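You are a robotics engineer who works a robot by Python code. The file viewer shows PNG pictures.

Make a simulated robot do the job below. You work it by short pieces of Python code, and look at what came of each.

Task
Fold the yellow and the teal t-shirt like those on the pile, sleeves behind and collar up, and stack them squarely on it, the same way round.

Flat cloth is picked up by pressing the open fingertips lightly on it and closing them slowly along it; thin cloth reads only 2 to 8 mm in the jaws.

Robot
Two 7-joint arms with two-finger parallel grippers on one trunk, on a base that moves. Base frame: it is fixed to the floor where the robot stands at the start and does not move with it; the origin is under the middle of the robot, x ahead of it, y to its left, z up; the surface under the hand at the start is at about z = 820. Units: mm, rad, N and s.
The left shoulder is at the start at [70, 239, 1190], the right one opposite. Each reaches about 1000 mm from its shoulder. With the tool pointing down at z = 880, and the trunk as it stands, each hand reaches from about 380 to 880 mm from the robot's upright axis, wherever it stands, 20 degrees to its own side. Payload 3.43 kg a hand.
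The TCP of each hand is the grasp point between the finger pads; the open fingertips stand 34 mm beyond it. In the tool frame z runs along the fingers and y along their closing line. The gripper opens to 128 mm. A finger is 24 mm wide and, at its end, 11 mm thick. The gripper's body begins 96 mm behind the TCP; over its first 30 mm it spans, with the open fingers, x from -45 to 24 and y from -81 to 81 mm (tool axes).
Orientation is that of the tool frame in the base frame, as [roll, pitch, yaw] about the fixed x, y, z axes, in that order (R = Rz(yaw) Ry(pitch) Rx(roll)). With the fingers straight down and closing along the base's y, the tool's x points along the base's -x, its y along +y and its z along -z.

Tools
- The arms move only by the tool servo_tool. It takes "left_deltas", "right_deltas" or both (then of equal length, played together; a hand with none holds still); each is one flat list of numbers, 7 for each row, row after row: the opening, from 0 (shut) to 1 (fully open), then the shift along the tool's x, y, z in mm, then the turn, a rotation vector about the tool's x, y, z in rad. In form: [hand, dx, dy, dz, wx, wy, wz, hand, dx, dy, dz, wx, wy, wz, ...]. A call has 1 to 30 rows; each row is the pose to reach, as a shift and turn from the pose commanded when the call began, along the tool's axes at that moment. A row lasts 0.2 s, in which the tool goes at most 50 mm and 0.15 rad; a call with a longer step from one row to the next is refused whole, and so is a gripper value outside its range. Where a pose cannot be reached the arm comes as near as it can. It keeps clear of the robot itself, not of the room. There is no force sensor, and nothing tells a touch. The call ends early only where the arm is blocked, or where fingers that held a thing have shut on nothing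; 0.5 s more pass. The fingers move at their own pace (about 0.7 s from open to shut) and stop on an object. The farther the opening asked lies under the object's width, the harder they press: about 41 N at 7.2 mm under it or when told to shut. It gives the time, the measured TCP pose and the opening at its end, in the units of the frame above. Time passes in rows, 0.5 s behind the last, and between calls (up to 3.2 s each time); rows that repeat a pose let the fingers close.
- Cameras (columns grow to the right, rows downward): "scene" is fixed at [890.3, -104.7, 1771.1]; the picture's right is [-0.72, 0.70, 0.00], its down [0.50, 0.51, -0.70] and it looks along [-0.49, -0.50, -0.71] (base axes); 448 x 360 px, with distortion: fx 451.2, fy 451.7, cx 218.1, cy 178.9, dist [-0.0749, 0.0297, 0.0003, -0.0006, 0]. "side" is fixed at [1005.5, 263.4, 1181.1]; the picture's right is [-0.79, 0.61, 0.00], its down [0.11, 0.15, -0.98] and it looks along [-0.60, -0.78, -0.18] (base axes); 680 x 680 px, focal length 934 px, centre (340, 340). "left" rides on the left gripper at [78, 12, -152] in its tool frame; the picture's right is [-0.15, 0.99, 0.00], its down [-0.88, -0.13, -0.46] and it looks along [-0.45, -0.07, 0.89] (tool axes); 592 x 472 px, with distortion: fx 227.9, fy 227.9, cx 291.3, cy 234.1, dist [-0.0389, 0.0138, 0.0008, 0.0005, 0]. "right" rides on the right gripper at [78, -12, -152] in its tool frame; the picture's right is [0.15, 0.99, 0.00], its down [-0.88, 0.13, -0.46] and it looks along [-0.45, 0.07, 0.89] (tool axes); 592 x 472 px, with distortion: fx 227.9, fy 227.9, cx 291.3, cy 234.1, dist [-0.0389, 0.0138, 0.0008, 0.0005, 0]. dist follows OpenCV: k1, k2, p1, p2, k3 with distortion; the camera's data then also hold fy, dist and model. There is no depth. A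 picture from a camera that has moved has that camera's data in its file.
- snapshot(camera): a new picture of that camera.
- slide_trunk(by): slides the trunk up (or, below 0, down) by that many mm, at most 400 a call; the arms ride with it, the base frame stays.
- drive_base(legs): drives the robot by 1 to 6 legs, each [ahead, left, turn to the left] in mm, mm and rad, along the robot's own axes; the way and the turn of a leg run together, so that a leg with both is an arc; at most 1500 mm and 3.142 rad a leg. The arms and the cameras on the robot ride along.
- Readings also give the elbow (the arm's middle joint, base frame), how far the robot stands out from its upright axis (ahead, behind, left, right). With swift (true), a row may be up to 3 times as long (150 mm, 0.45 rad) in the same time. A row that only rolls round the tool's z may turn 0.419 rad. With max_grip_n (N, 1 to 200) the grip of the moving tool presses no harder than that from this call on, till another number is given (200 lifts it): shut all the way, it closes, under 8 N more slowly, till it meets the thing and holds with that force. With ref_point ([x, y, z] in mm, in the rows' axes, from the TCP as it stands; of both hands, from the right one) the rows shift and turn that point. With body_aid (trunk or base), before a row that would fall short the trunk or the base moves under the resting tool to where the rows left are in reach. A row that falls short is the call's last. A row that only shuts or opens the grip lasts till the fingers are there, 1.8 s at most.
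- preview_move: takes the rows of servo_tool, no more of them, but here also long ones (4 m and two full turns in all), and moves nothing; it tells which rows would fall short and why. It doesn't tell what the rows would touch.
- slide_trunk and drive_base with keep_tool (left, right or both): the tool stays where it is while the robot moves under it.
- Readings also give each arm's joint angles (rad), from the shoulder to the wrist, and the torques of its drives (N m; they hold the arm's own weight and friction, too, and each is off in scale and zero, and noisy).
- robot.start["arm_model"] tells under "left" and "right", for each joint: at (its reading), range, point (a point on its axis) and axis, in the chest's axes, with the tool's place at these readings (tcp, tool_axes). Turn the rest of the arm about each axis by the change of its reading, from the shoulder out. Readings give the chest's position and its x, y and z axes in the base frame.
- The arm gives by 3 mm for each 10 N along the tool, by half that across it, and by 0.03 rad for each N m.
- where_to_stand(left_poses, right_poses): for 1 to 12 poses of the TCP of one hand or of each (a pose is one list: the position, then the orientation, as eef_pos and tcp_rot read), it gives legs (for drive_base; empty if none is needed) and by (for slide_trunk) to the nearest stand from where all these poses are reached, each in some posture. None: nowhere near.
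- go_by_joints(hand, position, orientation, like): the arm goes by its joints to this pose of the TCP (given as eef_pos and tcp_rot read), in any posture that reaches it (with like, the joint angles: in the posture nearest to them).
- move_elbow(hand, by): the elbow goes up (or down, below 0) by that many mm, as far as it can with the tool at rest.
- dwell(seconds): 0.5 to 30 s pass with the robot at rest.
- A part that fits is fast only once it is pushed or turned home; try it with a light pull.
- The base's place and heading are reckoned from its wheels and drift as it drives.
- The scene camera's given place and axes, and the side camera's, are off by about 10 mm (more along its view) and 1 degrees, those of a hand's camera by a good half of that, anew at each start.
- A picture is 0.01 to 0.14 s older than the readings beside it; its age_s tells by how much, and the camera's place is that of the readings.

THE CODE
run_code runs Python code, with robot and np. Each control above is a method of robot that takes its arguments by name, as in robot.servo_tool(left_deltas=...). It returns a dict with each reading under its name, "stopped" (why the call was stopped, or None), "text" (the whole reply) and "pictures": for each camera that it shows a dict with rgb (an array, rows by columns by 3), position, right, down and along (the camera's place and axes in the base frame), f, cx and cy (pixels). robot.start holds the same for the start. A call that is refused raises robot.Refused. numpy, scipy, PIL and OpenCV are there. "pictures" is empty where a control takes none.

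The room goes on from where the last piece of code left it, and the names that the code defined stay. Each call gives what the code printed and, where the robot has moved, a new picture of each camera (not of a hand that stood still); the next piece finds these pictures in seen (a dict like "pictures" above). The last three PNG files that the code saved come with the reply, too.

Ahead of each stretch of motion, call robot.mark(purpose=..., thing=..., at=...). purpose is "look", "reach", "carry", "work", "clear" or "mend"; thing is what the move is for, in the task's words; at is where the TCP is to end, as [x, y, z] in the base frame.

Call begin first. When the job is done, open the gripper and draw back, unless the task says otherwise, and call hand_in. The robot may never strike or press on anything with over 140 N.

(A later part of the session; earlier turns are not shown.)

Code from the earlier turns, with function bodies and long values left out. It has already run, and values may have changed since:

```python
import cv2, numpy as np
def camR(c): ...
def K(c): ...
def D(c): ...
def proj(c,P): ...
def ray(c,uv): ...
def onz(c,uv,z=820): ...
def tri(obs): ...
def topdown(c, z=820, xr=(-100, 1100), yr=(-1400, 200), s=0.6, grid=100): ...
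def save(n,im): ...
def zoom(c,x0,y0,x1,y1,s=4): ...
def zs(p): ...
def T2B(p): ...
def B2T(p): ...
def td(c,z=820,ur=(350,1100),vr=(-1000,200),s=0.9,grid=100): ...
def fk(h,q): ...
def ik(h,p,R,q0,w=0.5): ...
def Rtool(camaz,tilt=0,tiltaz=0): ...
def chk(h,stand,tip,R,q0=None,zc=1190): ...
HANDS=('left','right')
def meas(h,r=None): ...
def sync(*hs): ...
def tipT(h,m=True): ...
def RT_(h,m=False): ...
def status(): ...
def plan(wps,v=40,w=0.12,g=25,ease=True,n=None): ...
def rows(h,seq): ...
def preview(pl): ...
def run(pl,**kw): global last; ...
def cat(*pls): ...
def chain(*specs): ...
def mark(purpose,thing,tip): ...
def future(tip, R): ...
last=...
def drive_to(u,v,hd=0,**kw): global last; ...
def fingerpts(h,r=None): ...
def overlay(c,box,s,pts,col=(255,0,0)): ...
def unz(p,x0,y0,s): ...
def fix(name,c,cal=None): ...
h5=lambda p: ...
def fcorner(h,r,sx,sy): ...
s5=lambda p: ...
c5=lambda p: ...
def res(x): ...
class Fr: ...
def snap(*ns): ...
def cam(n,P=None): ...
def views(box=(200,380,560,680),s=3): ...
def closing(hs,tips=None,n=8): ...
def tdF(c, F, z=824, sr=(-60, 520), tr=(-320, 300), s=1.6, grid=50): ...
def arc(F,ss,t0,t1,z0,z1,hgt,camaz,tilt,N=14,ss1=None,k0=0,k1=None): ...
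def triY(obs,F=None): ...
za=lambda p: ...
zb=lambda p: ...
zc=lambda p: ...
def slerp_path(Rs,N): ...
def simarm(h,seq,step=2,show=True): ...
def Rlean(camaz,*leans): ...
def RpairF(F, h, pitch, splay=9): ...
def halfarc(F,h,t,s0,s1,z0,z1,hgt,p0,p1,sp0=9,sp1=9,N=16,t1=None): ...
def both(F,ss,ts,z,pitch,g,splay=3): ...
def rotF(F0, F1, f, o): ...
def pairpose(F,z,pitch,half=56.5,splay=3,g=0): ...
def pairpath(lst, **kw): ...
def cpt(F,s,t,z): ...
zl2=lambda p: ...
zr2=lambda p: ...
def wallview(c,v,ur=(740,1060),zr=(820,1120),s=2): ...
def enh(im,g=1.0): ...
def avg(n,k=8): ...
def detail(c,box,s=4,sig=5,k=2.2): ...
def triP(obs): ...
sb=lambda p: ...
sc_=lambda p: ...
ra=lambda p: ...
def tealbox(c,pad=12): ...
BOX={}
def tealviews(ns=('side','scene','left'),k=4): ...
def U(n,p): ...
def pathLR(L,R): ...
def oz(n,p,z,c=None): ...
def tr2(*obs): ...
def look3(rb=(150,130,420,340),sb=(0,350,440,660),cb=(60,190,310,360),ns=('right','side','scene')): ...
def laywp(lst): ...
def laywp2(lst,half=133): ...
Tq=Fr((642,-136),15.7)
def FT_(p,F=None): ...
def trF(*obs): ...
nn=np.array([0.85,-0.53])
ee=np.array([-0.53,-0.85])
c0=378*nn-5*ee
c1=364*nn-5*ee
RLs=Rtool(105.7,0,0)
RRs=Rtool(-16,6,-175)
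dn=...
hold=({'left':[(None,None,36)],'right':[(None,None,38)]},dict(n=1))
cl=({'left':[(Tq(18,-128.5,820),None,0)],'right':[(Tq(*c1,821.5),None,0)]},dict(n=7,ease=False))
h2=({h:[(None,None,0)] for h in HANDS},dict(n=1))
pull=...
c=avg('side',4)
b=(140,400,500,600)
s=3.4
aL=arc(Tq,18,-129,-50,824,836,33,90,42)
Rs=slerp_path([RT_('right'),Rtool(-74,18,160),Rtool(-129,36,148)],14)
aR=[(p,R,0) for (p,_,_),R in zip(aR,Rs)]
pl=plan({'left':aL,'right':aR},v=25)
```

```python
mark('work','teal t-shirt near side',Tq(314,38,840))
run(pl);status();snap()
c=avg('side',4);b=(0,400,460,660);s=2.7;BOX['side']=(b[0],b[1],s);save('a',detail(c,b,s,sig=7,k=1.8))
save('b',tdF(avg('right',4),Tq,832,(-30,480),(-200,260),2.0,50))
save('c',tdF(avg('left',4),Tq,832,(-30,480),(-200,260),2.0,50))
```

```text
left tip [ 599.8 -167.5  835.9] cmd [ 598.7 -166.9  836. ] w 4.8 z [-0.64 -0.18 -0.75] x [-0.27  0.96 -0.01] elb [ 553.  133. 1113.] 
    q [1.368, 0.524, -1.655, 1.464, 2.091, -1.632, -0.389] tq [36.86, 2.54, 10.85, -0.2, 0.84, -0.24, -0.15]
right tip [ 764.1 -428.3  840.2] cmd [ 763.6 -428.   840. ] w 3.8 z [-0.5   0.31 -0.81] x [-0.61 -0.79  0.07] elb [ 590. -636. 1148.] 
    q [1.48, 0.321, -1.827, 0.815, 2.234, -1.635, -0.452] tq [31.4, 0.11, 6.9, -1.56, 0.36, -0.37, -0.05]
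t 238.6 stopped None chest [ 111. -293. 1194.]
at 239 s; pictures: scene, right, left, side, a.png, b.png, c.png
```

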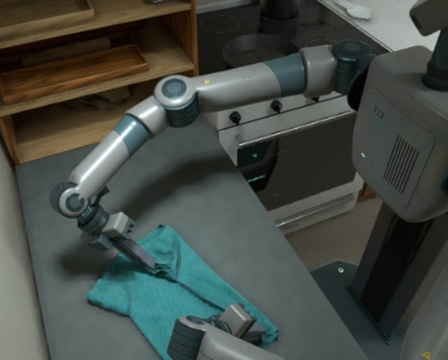

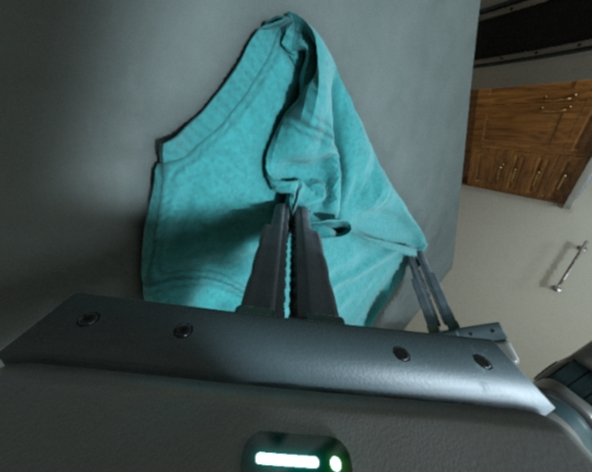

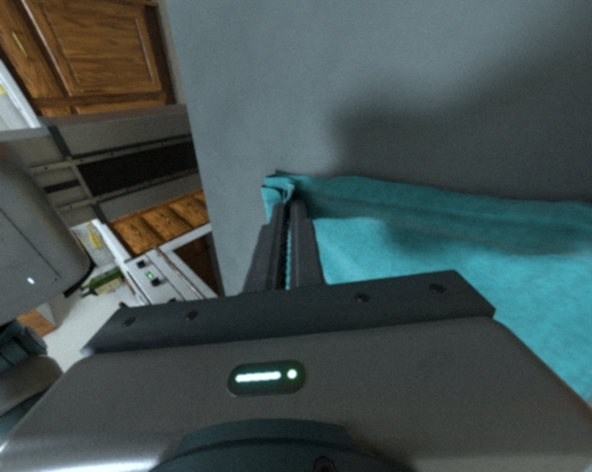

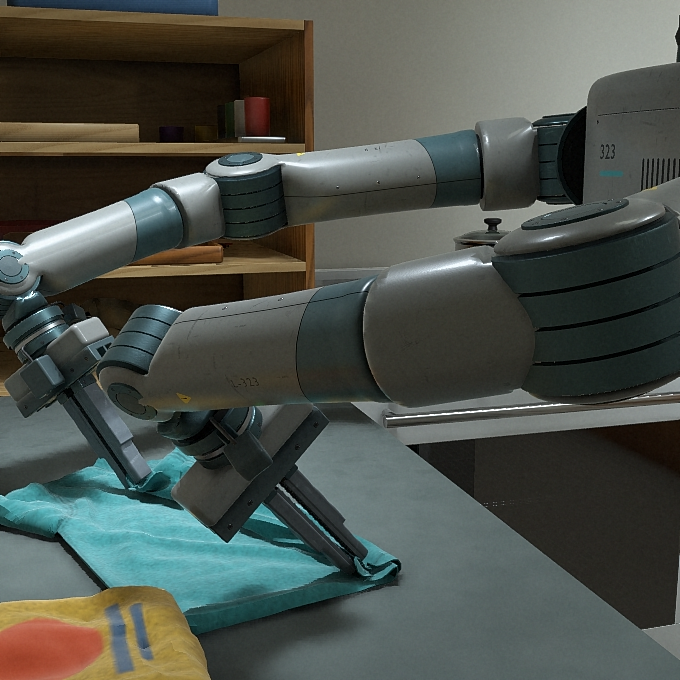

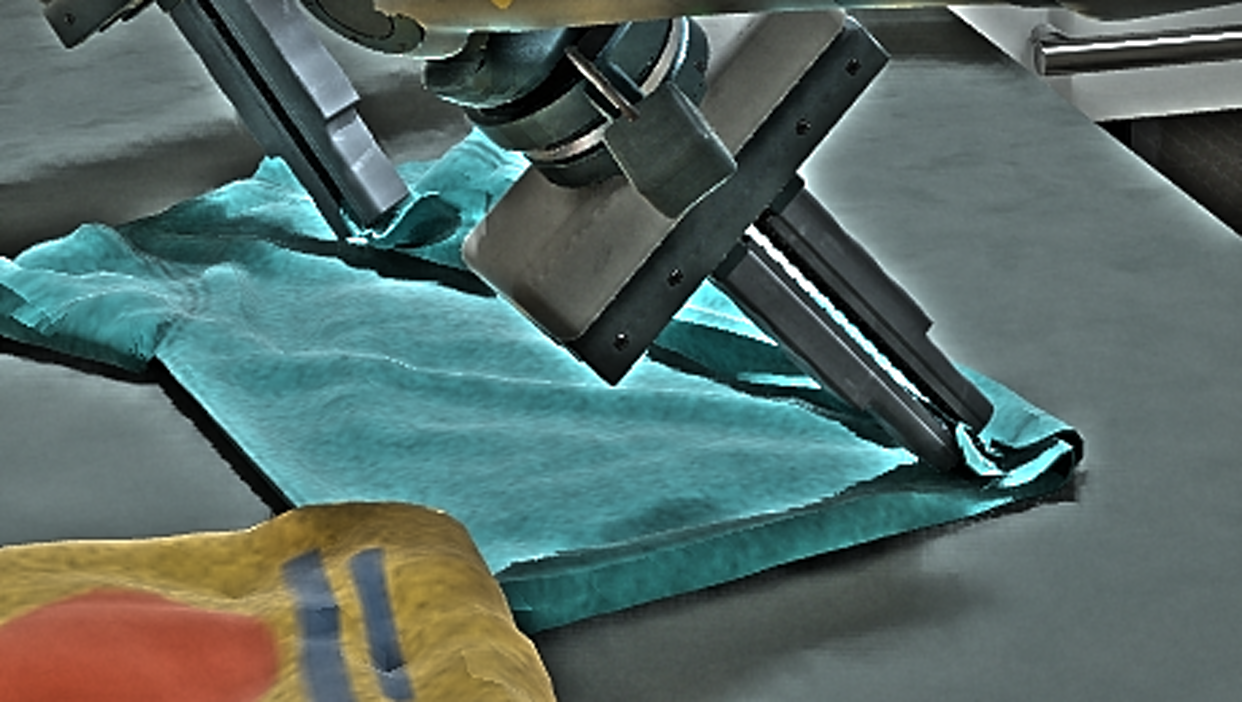

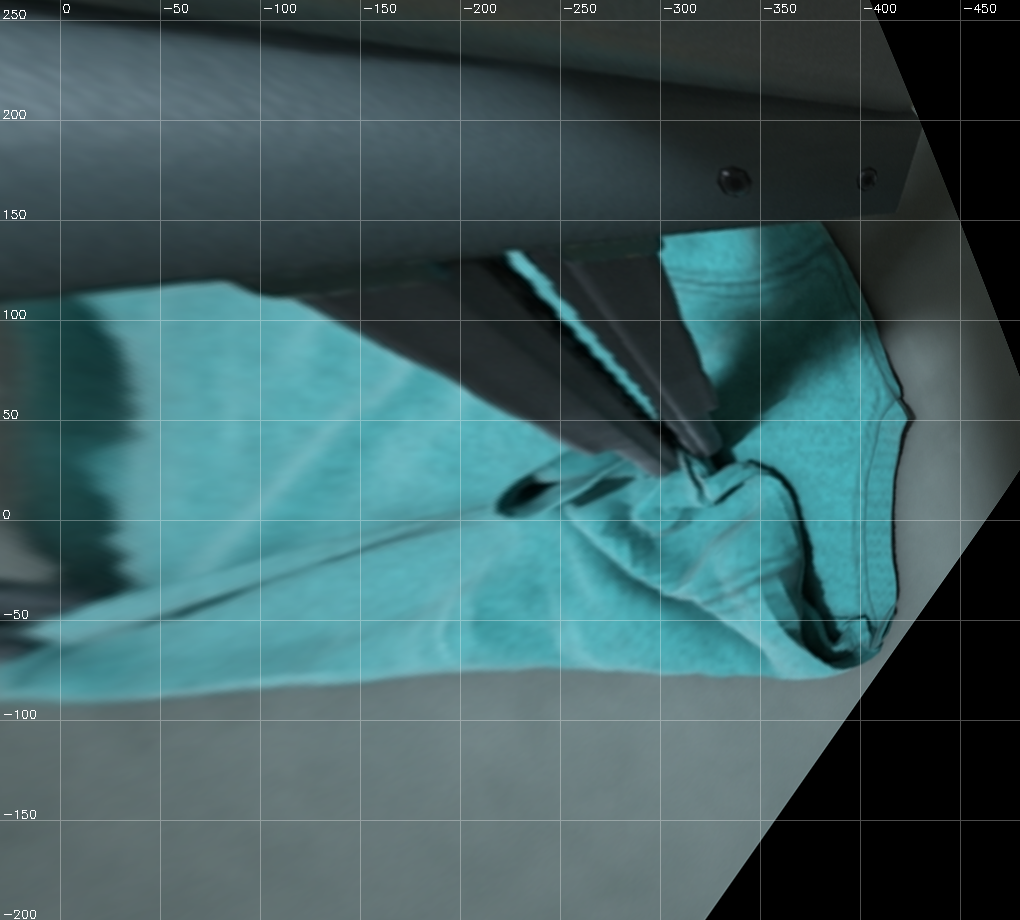

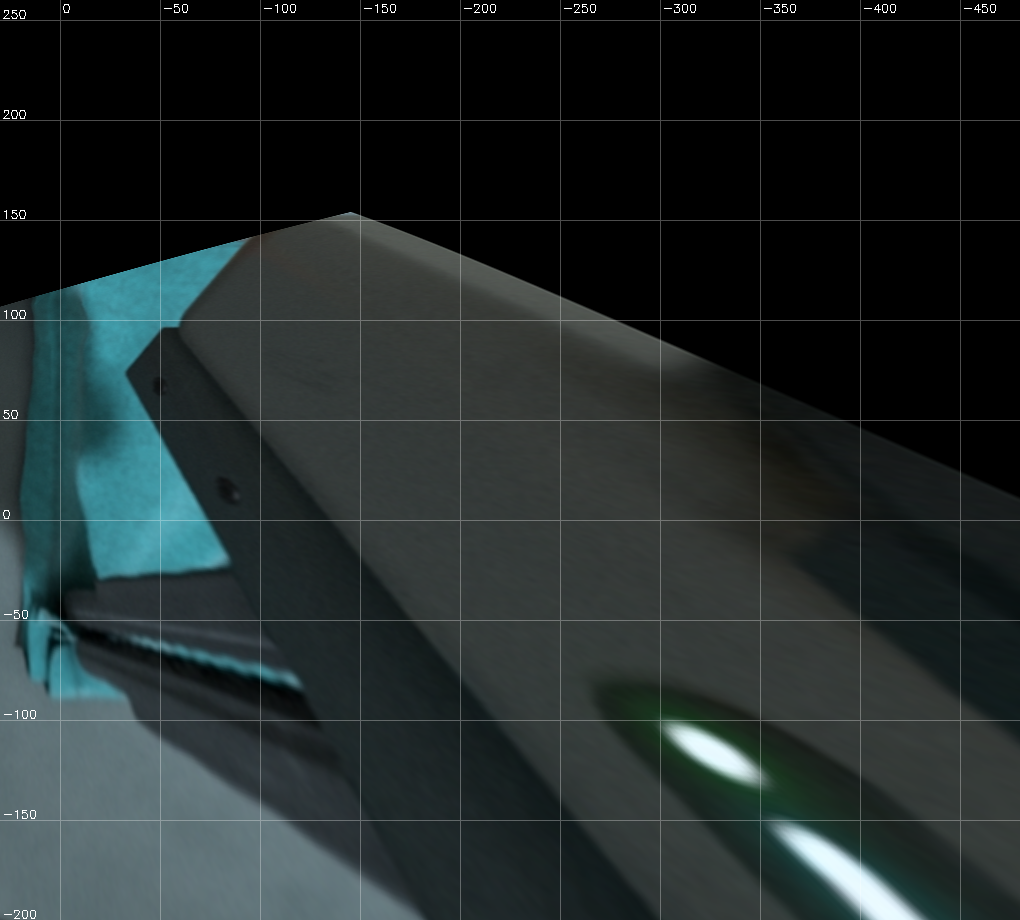

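```python
mark('work','teal t-shirt near sleeve',Tq(313,12,841))
pl=plan({'right':[(Tq(314,24,856),None,0),(Tq(313,12,853),None,0),(Tq(313,10,841),None,0)]},v=14)
run(pl);status();snap()
save('b',tdF(avg('right',4),Tq,832,(-30,480),(-200,260),2.0,50))
save('c',tdF(avg('scene',6),Tq,832,(-30,480),(-200,260),2.0,50))
```

```text
left tip [ 600.1 -167.3  835.8] cmd [ 598.7 -166.9  836. ] w 4.8 z [-0.64 -0.18 -0.75] x [-0.27  0.96 -0.  ] elb [ 553.  133. 1113.] 
    q [1.368, 0.524, -1.655, 1.464, 2.091, -1.632, -0.389] tq [36.97, 1.72, 9.62, -0.79, 0.72, -0.07, -0.14]
right tip [ 736.7 -435.9  841.8] cmd [ 736.3 -434.6  841. ] w 3.8 z [-0.5   0.31 -0.81] x [-0.61 -0.79  0.07] elb [ 580. -674. 1159.] 
    q [1.506, 0.412, -1.854, 1.016, 2.248, -1.559, -0.377] tq [29.29, -0.03, 7.56, -1.52, 0.41, -0.35, -0.06]
t 240.0 stopped None chest [ 111. -293. 1194.]
at 240 s; pictures: scene, right, side, b.png, c.png
```

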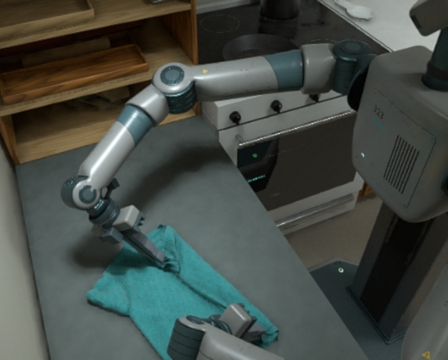

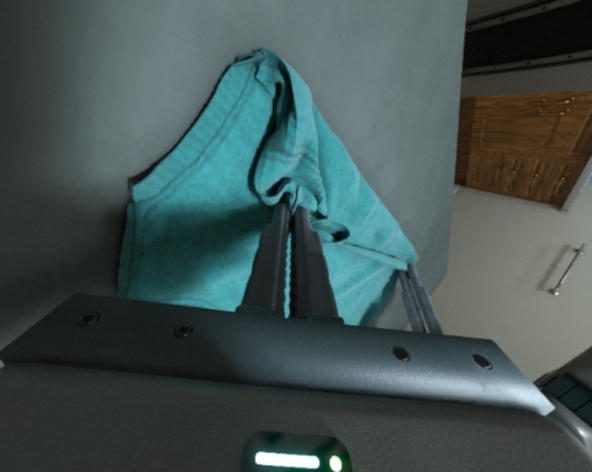

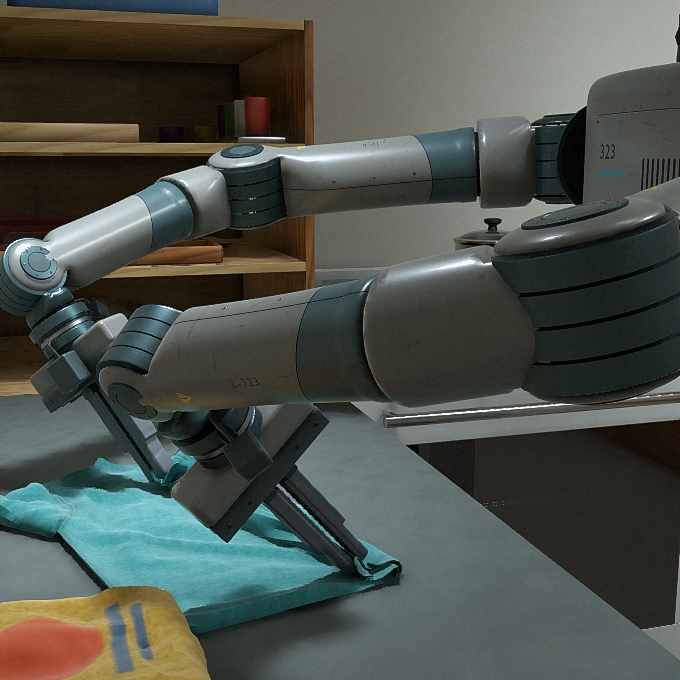

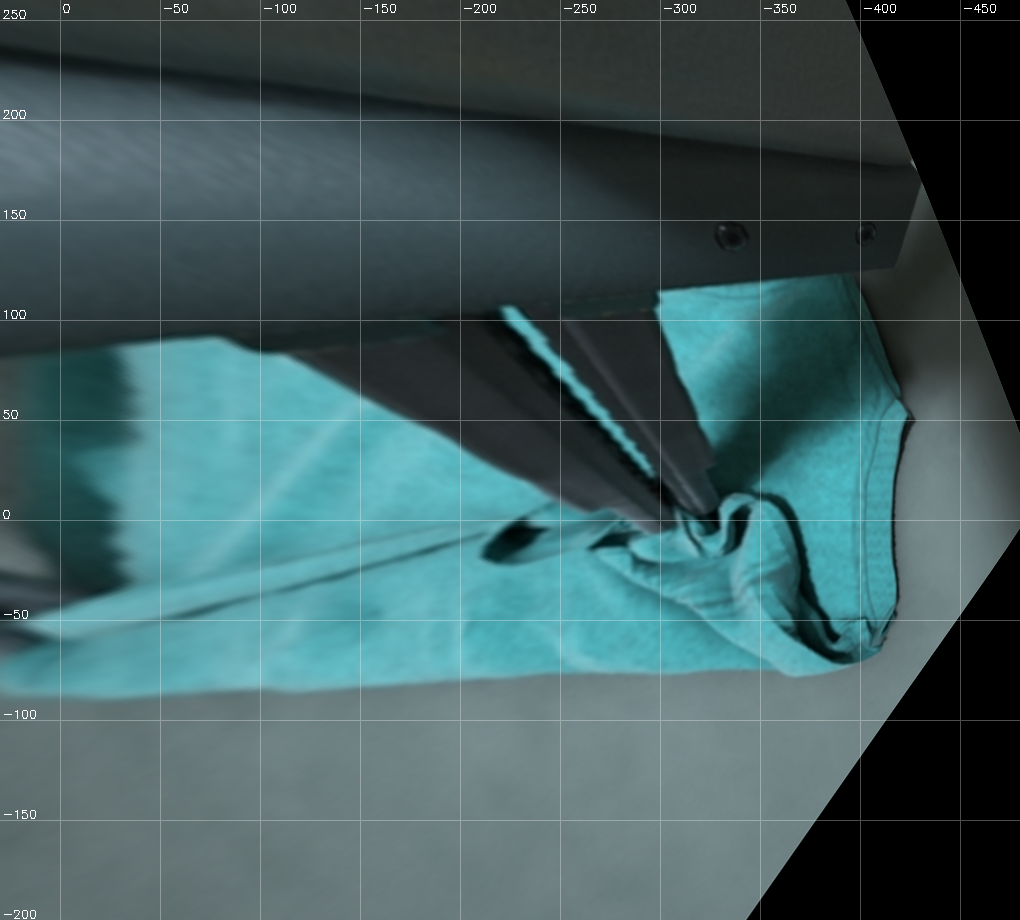

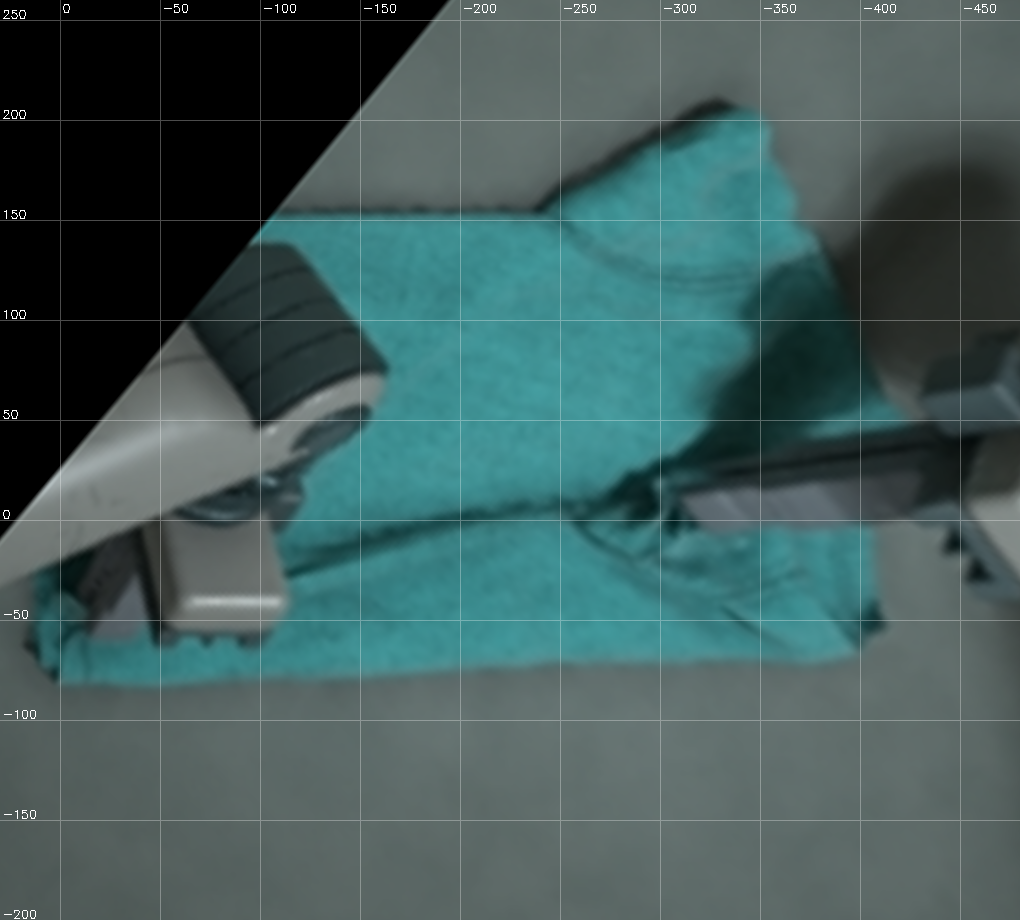

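```python
Rr0=RT_('right');Rl0=RT_('left')
Rmid=Rtool(-100,26,153);Rlm=Rtool(105.7,28,195.7)
wp={'right':[(Tq(313,2,866),Rr0,0),(Tq(312,-25,895),Rtool(-115,31,150),0),(Tq(310,-68,912),Rmid,0),(Tq(311,-45,905),Rtool(-110,29,152),0),(Tq(312,-18,882),Rtool(-122,33,150),0),(Tq(313,-3,858),Rr0,0),(Tq(313,2,841),Rr0,0)],
    'left':[(Tq(18,-52,844),Rl0,0),(Tq(18,-60,853),Rtool(105.7,35,195.7),0),(Tq(18,-74,857),Rlm,0),(Tq(18,-67,856),Rtool(105.7,32,195.7),0),(Tq(18,-59,851),Rtool(105.7,38,195.7),0),(Tq(18,-54,843),Rl0,0),(Tq(18,-53,836),Rl0,0)]}
pl=plan({h:w[:3] for h,w in wp.items()},v=22)
mark('mend','teal t-shirt near side',Tq(313,2,841))
run(pl);status();snap()
save('b',tdF(avg('right',3),Tq,828,(-30,480),(-200,260),2.0,50))
save('c',tdF(avg('scene',4),Tq,828,(-30,480),(-200,260),2.0,50))
```

```text
left tip [ 576.6 -173.7  856.2] cmd [ 575.6 -173.4  857. ] w 4.8 z [-0.46 -0.13 -0.88] x [-0.27  0.96  0.  ] elb [ 545.  159. 1149.] 
    q [1.463, 0.593, -1.677, 1.785, 1.934, -1.489, -0.15] tq [35.69, 2.54, 10.06, -1.63, 0.52, -0.1, -0.37]
right tip [ 660.3 -454.2  912.1] cmd [ 660.4 -452.8  912. ] w 3.5 z [-0.39  0.2  -0.9 ] x [-0.2  -0.97 -0.13] elb [ 541. -756. 1223.] 
    q [1.676, 0.625, -1.831, 1.592, 2.098, -1.456, -0.518] tq [26.25, -0.93, 10.12, -0.93, 0.54, -0.2, -0.06]
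t 242.1 stopped None chest [ 111. -294. 1192.]
at 242 s; pictures: scene, right, left, side, b.png, c.png
```

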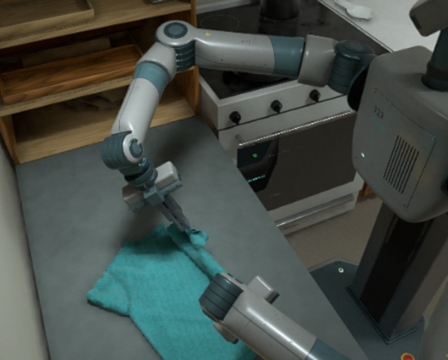

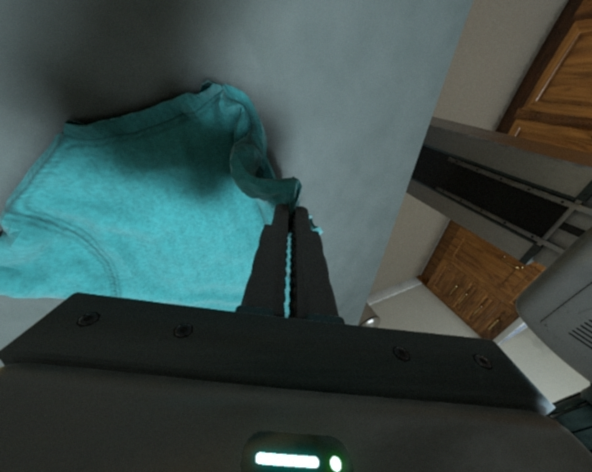

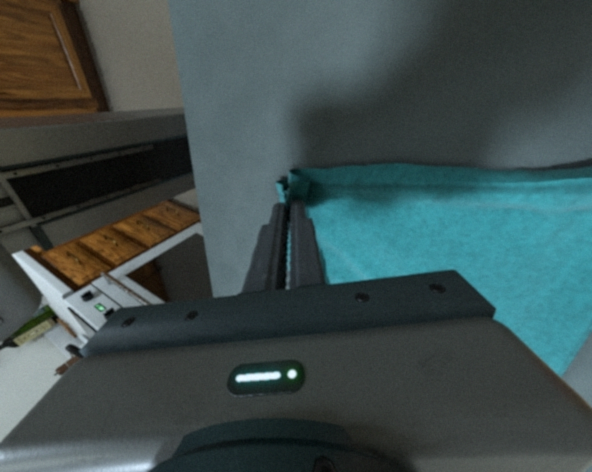

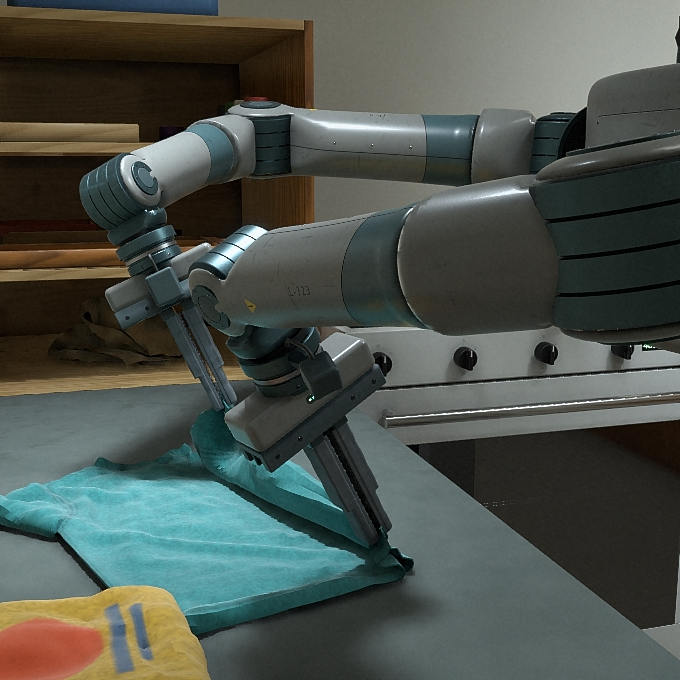

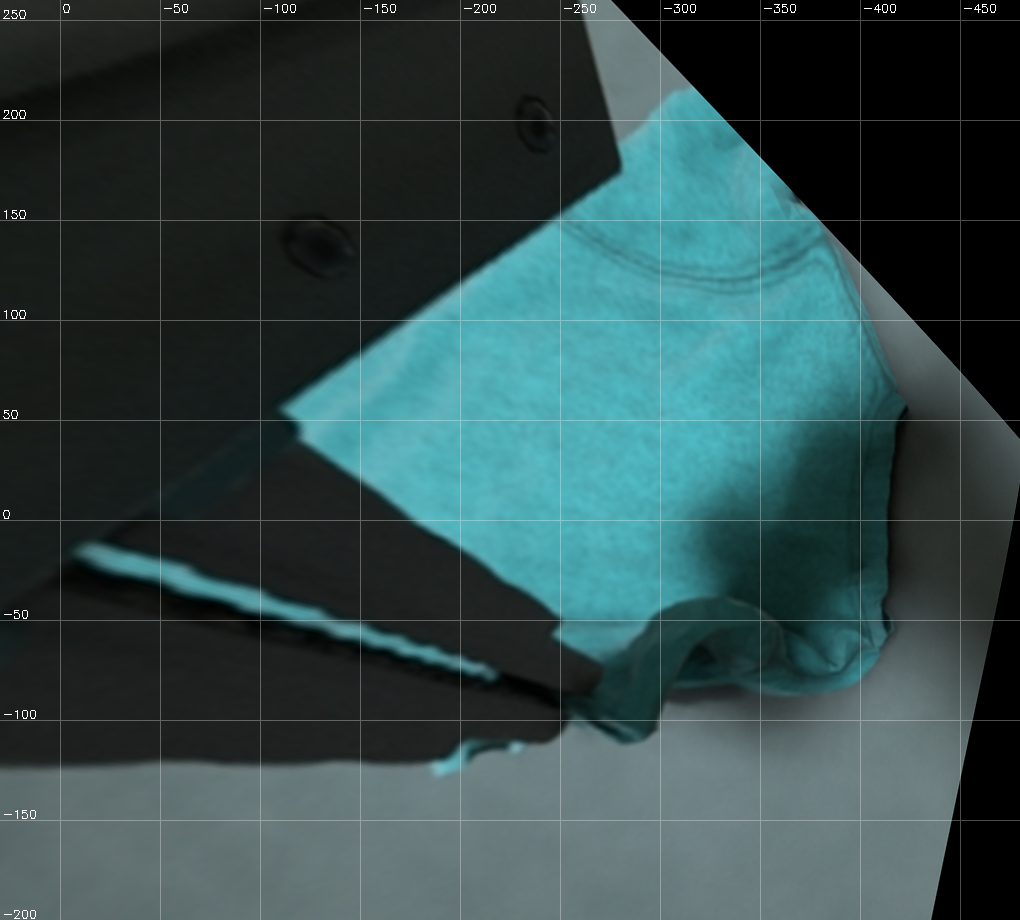

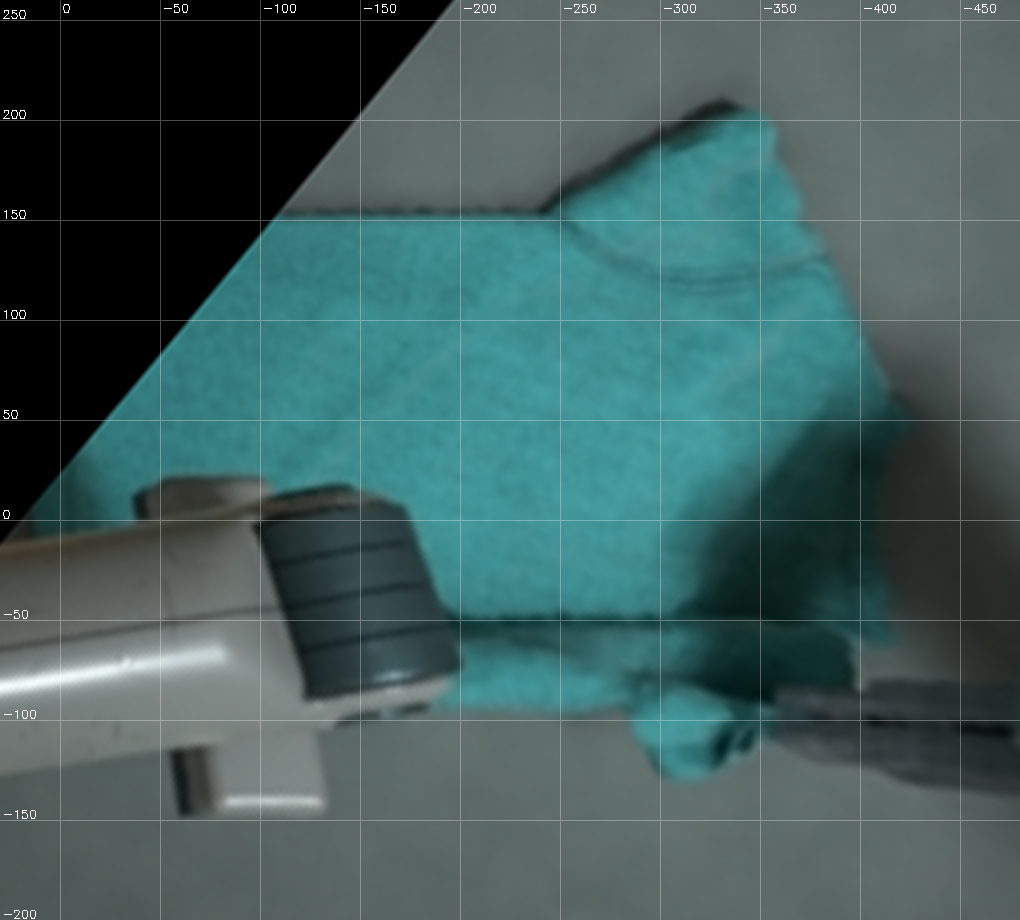

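```python
wp={'right':[(Tq(310,-78,899),Rmid,0),(Tq(311,-52,897),Rtool(-110,29,152),0),(Tq(312,-25,883),Rtool(-122,33,150),0),(Tq(313,-7,861),Rr0,0),(Tq(313,0,841),Rr0,0)],
    'left':[(Tq(18,-78,854),Rlm,0),(Tq(18,-68,854),Rtool(105.7,32,195.7),0),(Tq(18,-59,850),Rtool(105.7,38,195.7),0),(Tq(18,-54,843),Rl0,0),(Tq(18,-52,836),Rl0,0)]}
pl=plan(wp,v=20)
run(pl);status();snap()
save('b',tdF(avg('right',3),Tq,832,(-30,480),(-200,260),2.0,50))
save('c',tdF(avg('scene',4),Tq,832,(-30,480),(-200,260),2.0,50))
```

```text
left tip [ 596.9 -167.9  836. ] cmd [ 596.8 -167.4  836. ] w 4.8 z [-0.64 -0.18 -0.75] x [-0.27  0.96  0.  ] elb [ 553.  133. 1114.] 
    q [1.368, 0.525, -1.658, 1.473, 2.093, -1.628, -0.38] tq [36.19, 1.98, 10.39, -0.69, 0.84, -0.34, -0.31]
right tip [ 726.  -438.8  841.6] cmd [ 726.7 -437.3  841. ] w 3.5 z [-0.5   0.31 -0.81] x [-0.61 -0.79  0.07] elb [ 576. -687. 1163.] 
    q [1.518, 0.442, -1.873, 1.08, 2.258, -1.527, -0.365] tq [29.51, 0.38, 8.23, -1.31, 0.42, -0.17, -0.07]
t 244.2 stopped None chest [ 111. -293. 1194.]
at 244 s; pictures: scene, right, left, side, b.png, c.png
```

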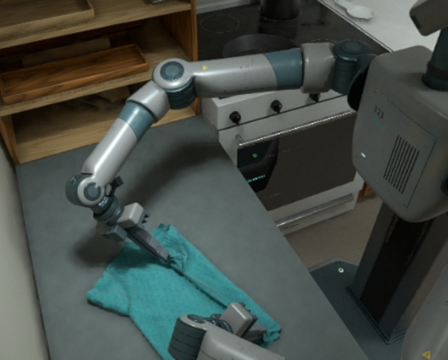

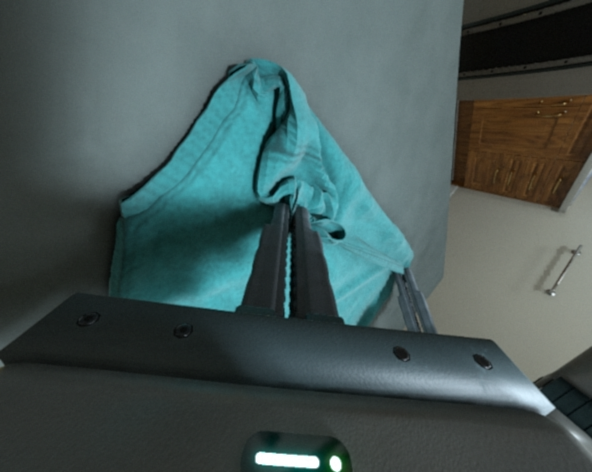

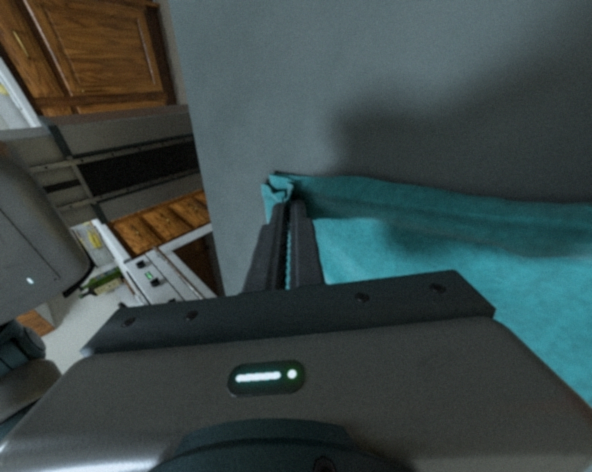

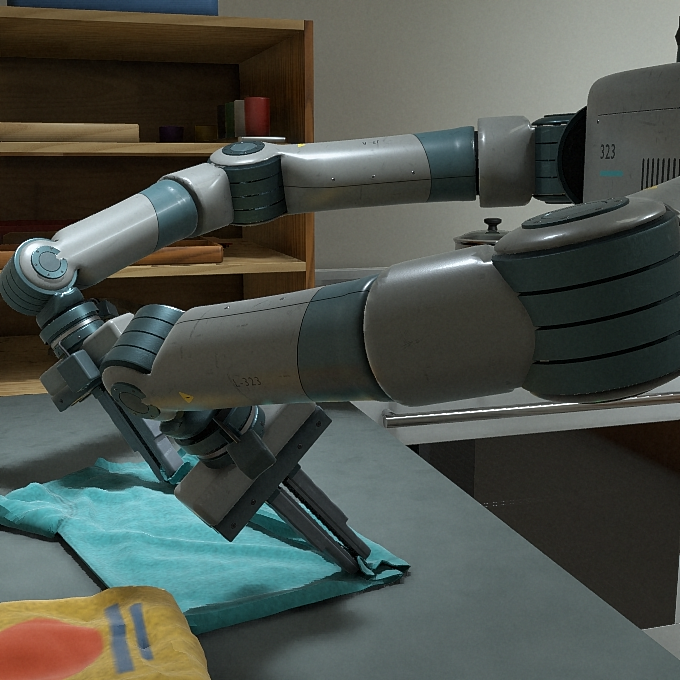

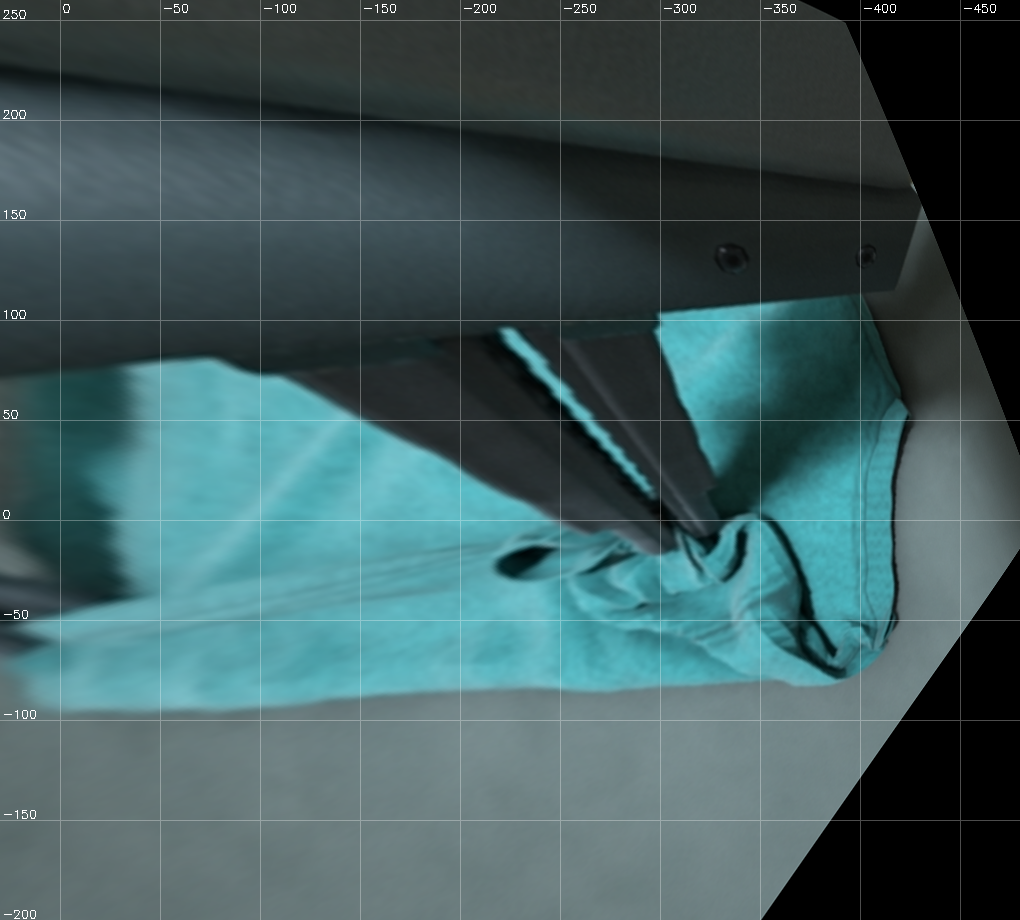

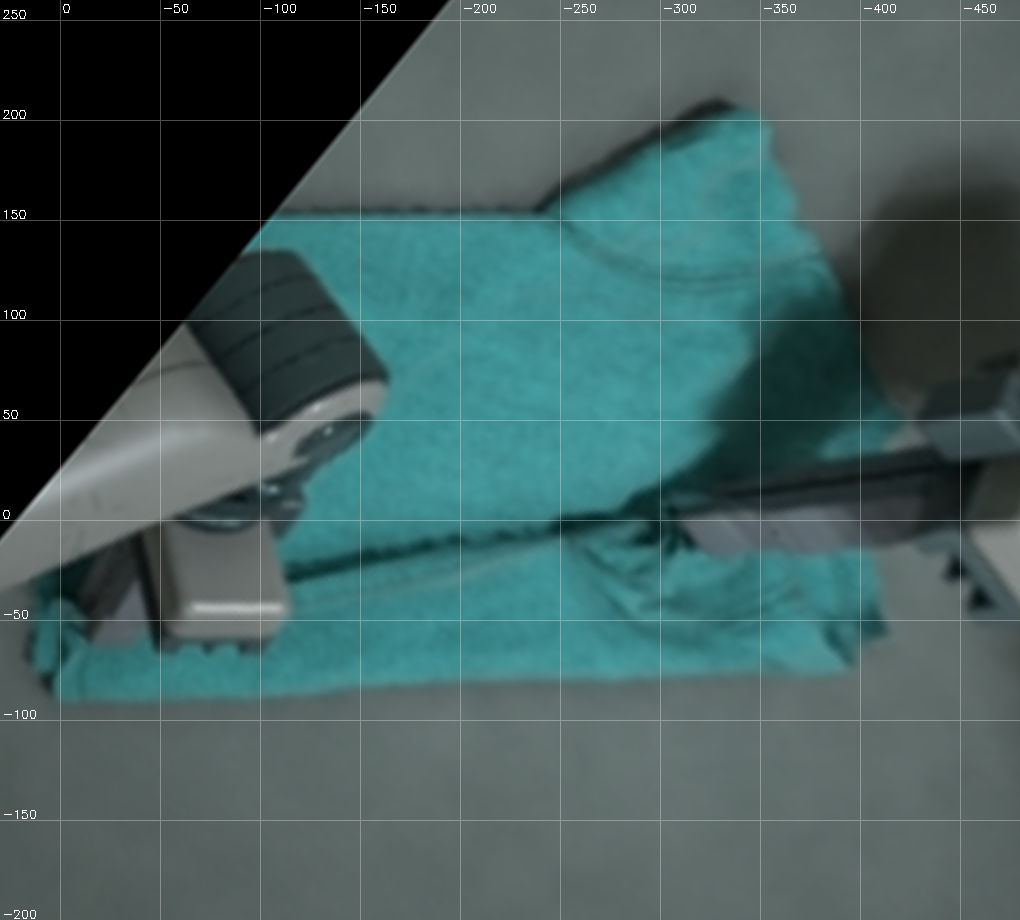

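```python
zl=RT_('left')[:,2];zr=RT_('right')[:,2]
pL=Tq(18,-46,836);pR=Tq(313,16,840)
sm=({'left':[(pL,None,0)],'right':[(pR,None,0)]},dict(n=2,ease=False))
pL2=Tq(18,-43,840);pR2=Tq(313,19,844)
rel=({'left':[(pL2,None,20)],'right':[(pR2,None,20)]},dict(n=2,ease=False))
RRf=Rtool(-139,9,41)
go=({'left':[(pL2-zl*45,None,22),(Tq(18,50,905),Rtool(105.7,24,195.7),30),(Tq(20,139,900),Rtool(105.7,0,0),36)],
     'right':[(pR2-zr*45,None,22),(Tq(338,100,910),Rtool(-134,17,135),30),(Tq(343,172,905),RRf,38)]},dict(v=35,w=0.13))
pl=chain(sm,rel,go);preview(pl)
simarm('right',pl['right'],step=4)
mark('reach','teal t-shirt far hem corner and sleeve',Tq(20,139,900))
run(pl);status();snap()
save('a',tdF(avg('right',6),Tq,832,(200,480),(-110,260),3.2,25))
save('b',tdF(avg('left',6),Tq,826,(-60,300),(-130,260),3,25))
save('c',tdF(avg('scene',6),Tq,832,(-30,480),(-200,260),2.0,50))
```

```text
13 rows; every row is in reach
[ 734. -435.  840.] e 0.0 elb [ 582. -669. 1157.] wr [ 869. -519. 1059.] [ 1.5   0.4  -1.87  0.99  2.26 -1.56 -0.4 ]
[ 753. -437.  857.] e 0.0 elb [ 588. -652. 1162.] wr [ 887. -521. 1075.] [ 1.51  0.36 -1.86  0.88  2.27 -1.62 -0.44]
[ 831. -434.  910.] e 0.0 elb [ 590. -645. 1225.] wr [ 885. -489. 1169.] [ 1.67  0.34 -1.91  0.96  2.11 -1.44 -0.27]
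[ 900. -420.  905.] e 0.0 elb [ 592. -629. 1242.] wr [ 868. -447. 1172.] [ 1.72  0.3  -1.98  1.05  1.89 -1.17 -0.04]
[ 900. -420.  905.] e 0.0 elb [ 592. -629. 1242.] wr [ 868. -447. 1172.] [ 1.72  0.3  -1.98  1.05  1.89 -1.17 -0.04]
left tip [ 781.9 -118.   900.6] cmd [ 781.2 -117.6  900. ] w 35.0 z [ 0.  0. -1.] x [-0.27  0.96 -0.  ] elb [ 558.  138. 1211.] 
    q [1.625, 0.538, -1.716, 1.513, 1.618, -1.454, -0.33] tq [39.64, 1.28, 9.88, -1.9, -0.26, 0.38, -0.24]
right tip [ 900.5 -420.5  906.2] cmd [ 900.4 -419.7  905. ] w 38.2 z [ 0.12  0.1  -0.99] x [-0.74 -0.65 -0.15] elb [ 590. -633. 1249.] 
    q [1.733, 0.309, -1.993, 1.07, 1.894, -1.169, -0.028] tq [30.87, -1.83, 7.87, -2.92, -0.12, 0.21, -0.11]
t 247.4 stopped None chest [ 111. -293. 1194.]
at 247 s; pictures: scene, right, left, side, a.png, b.png, c.png
```

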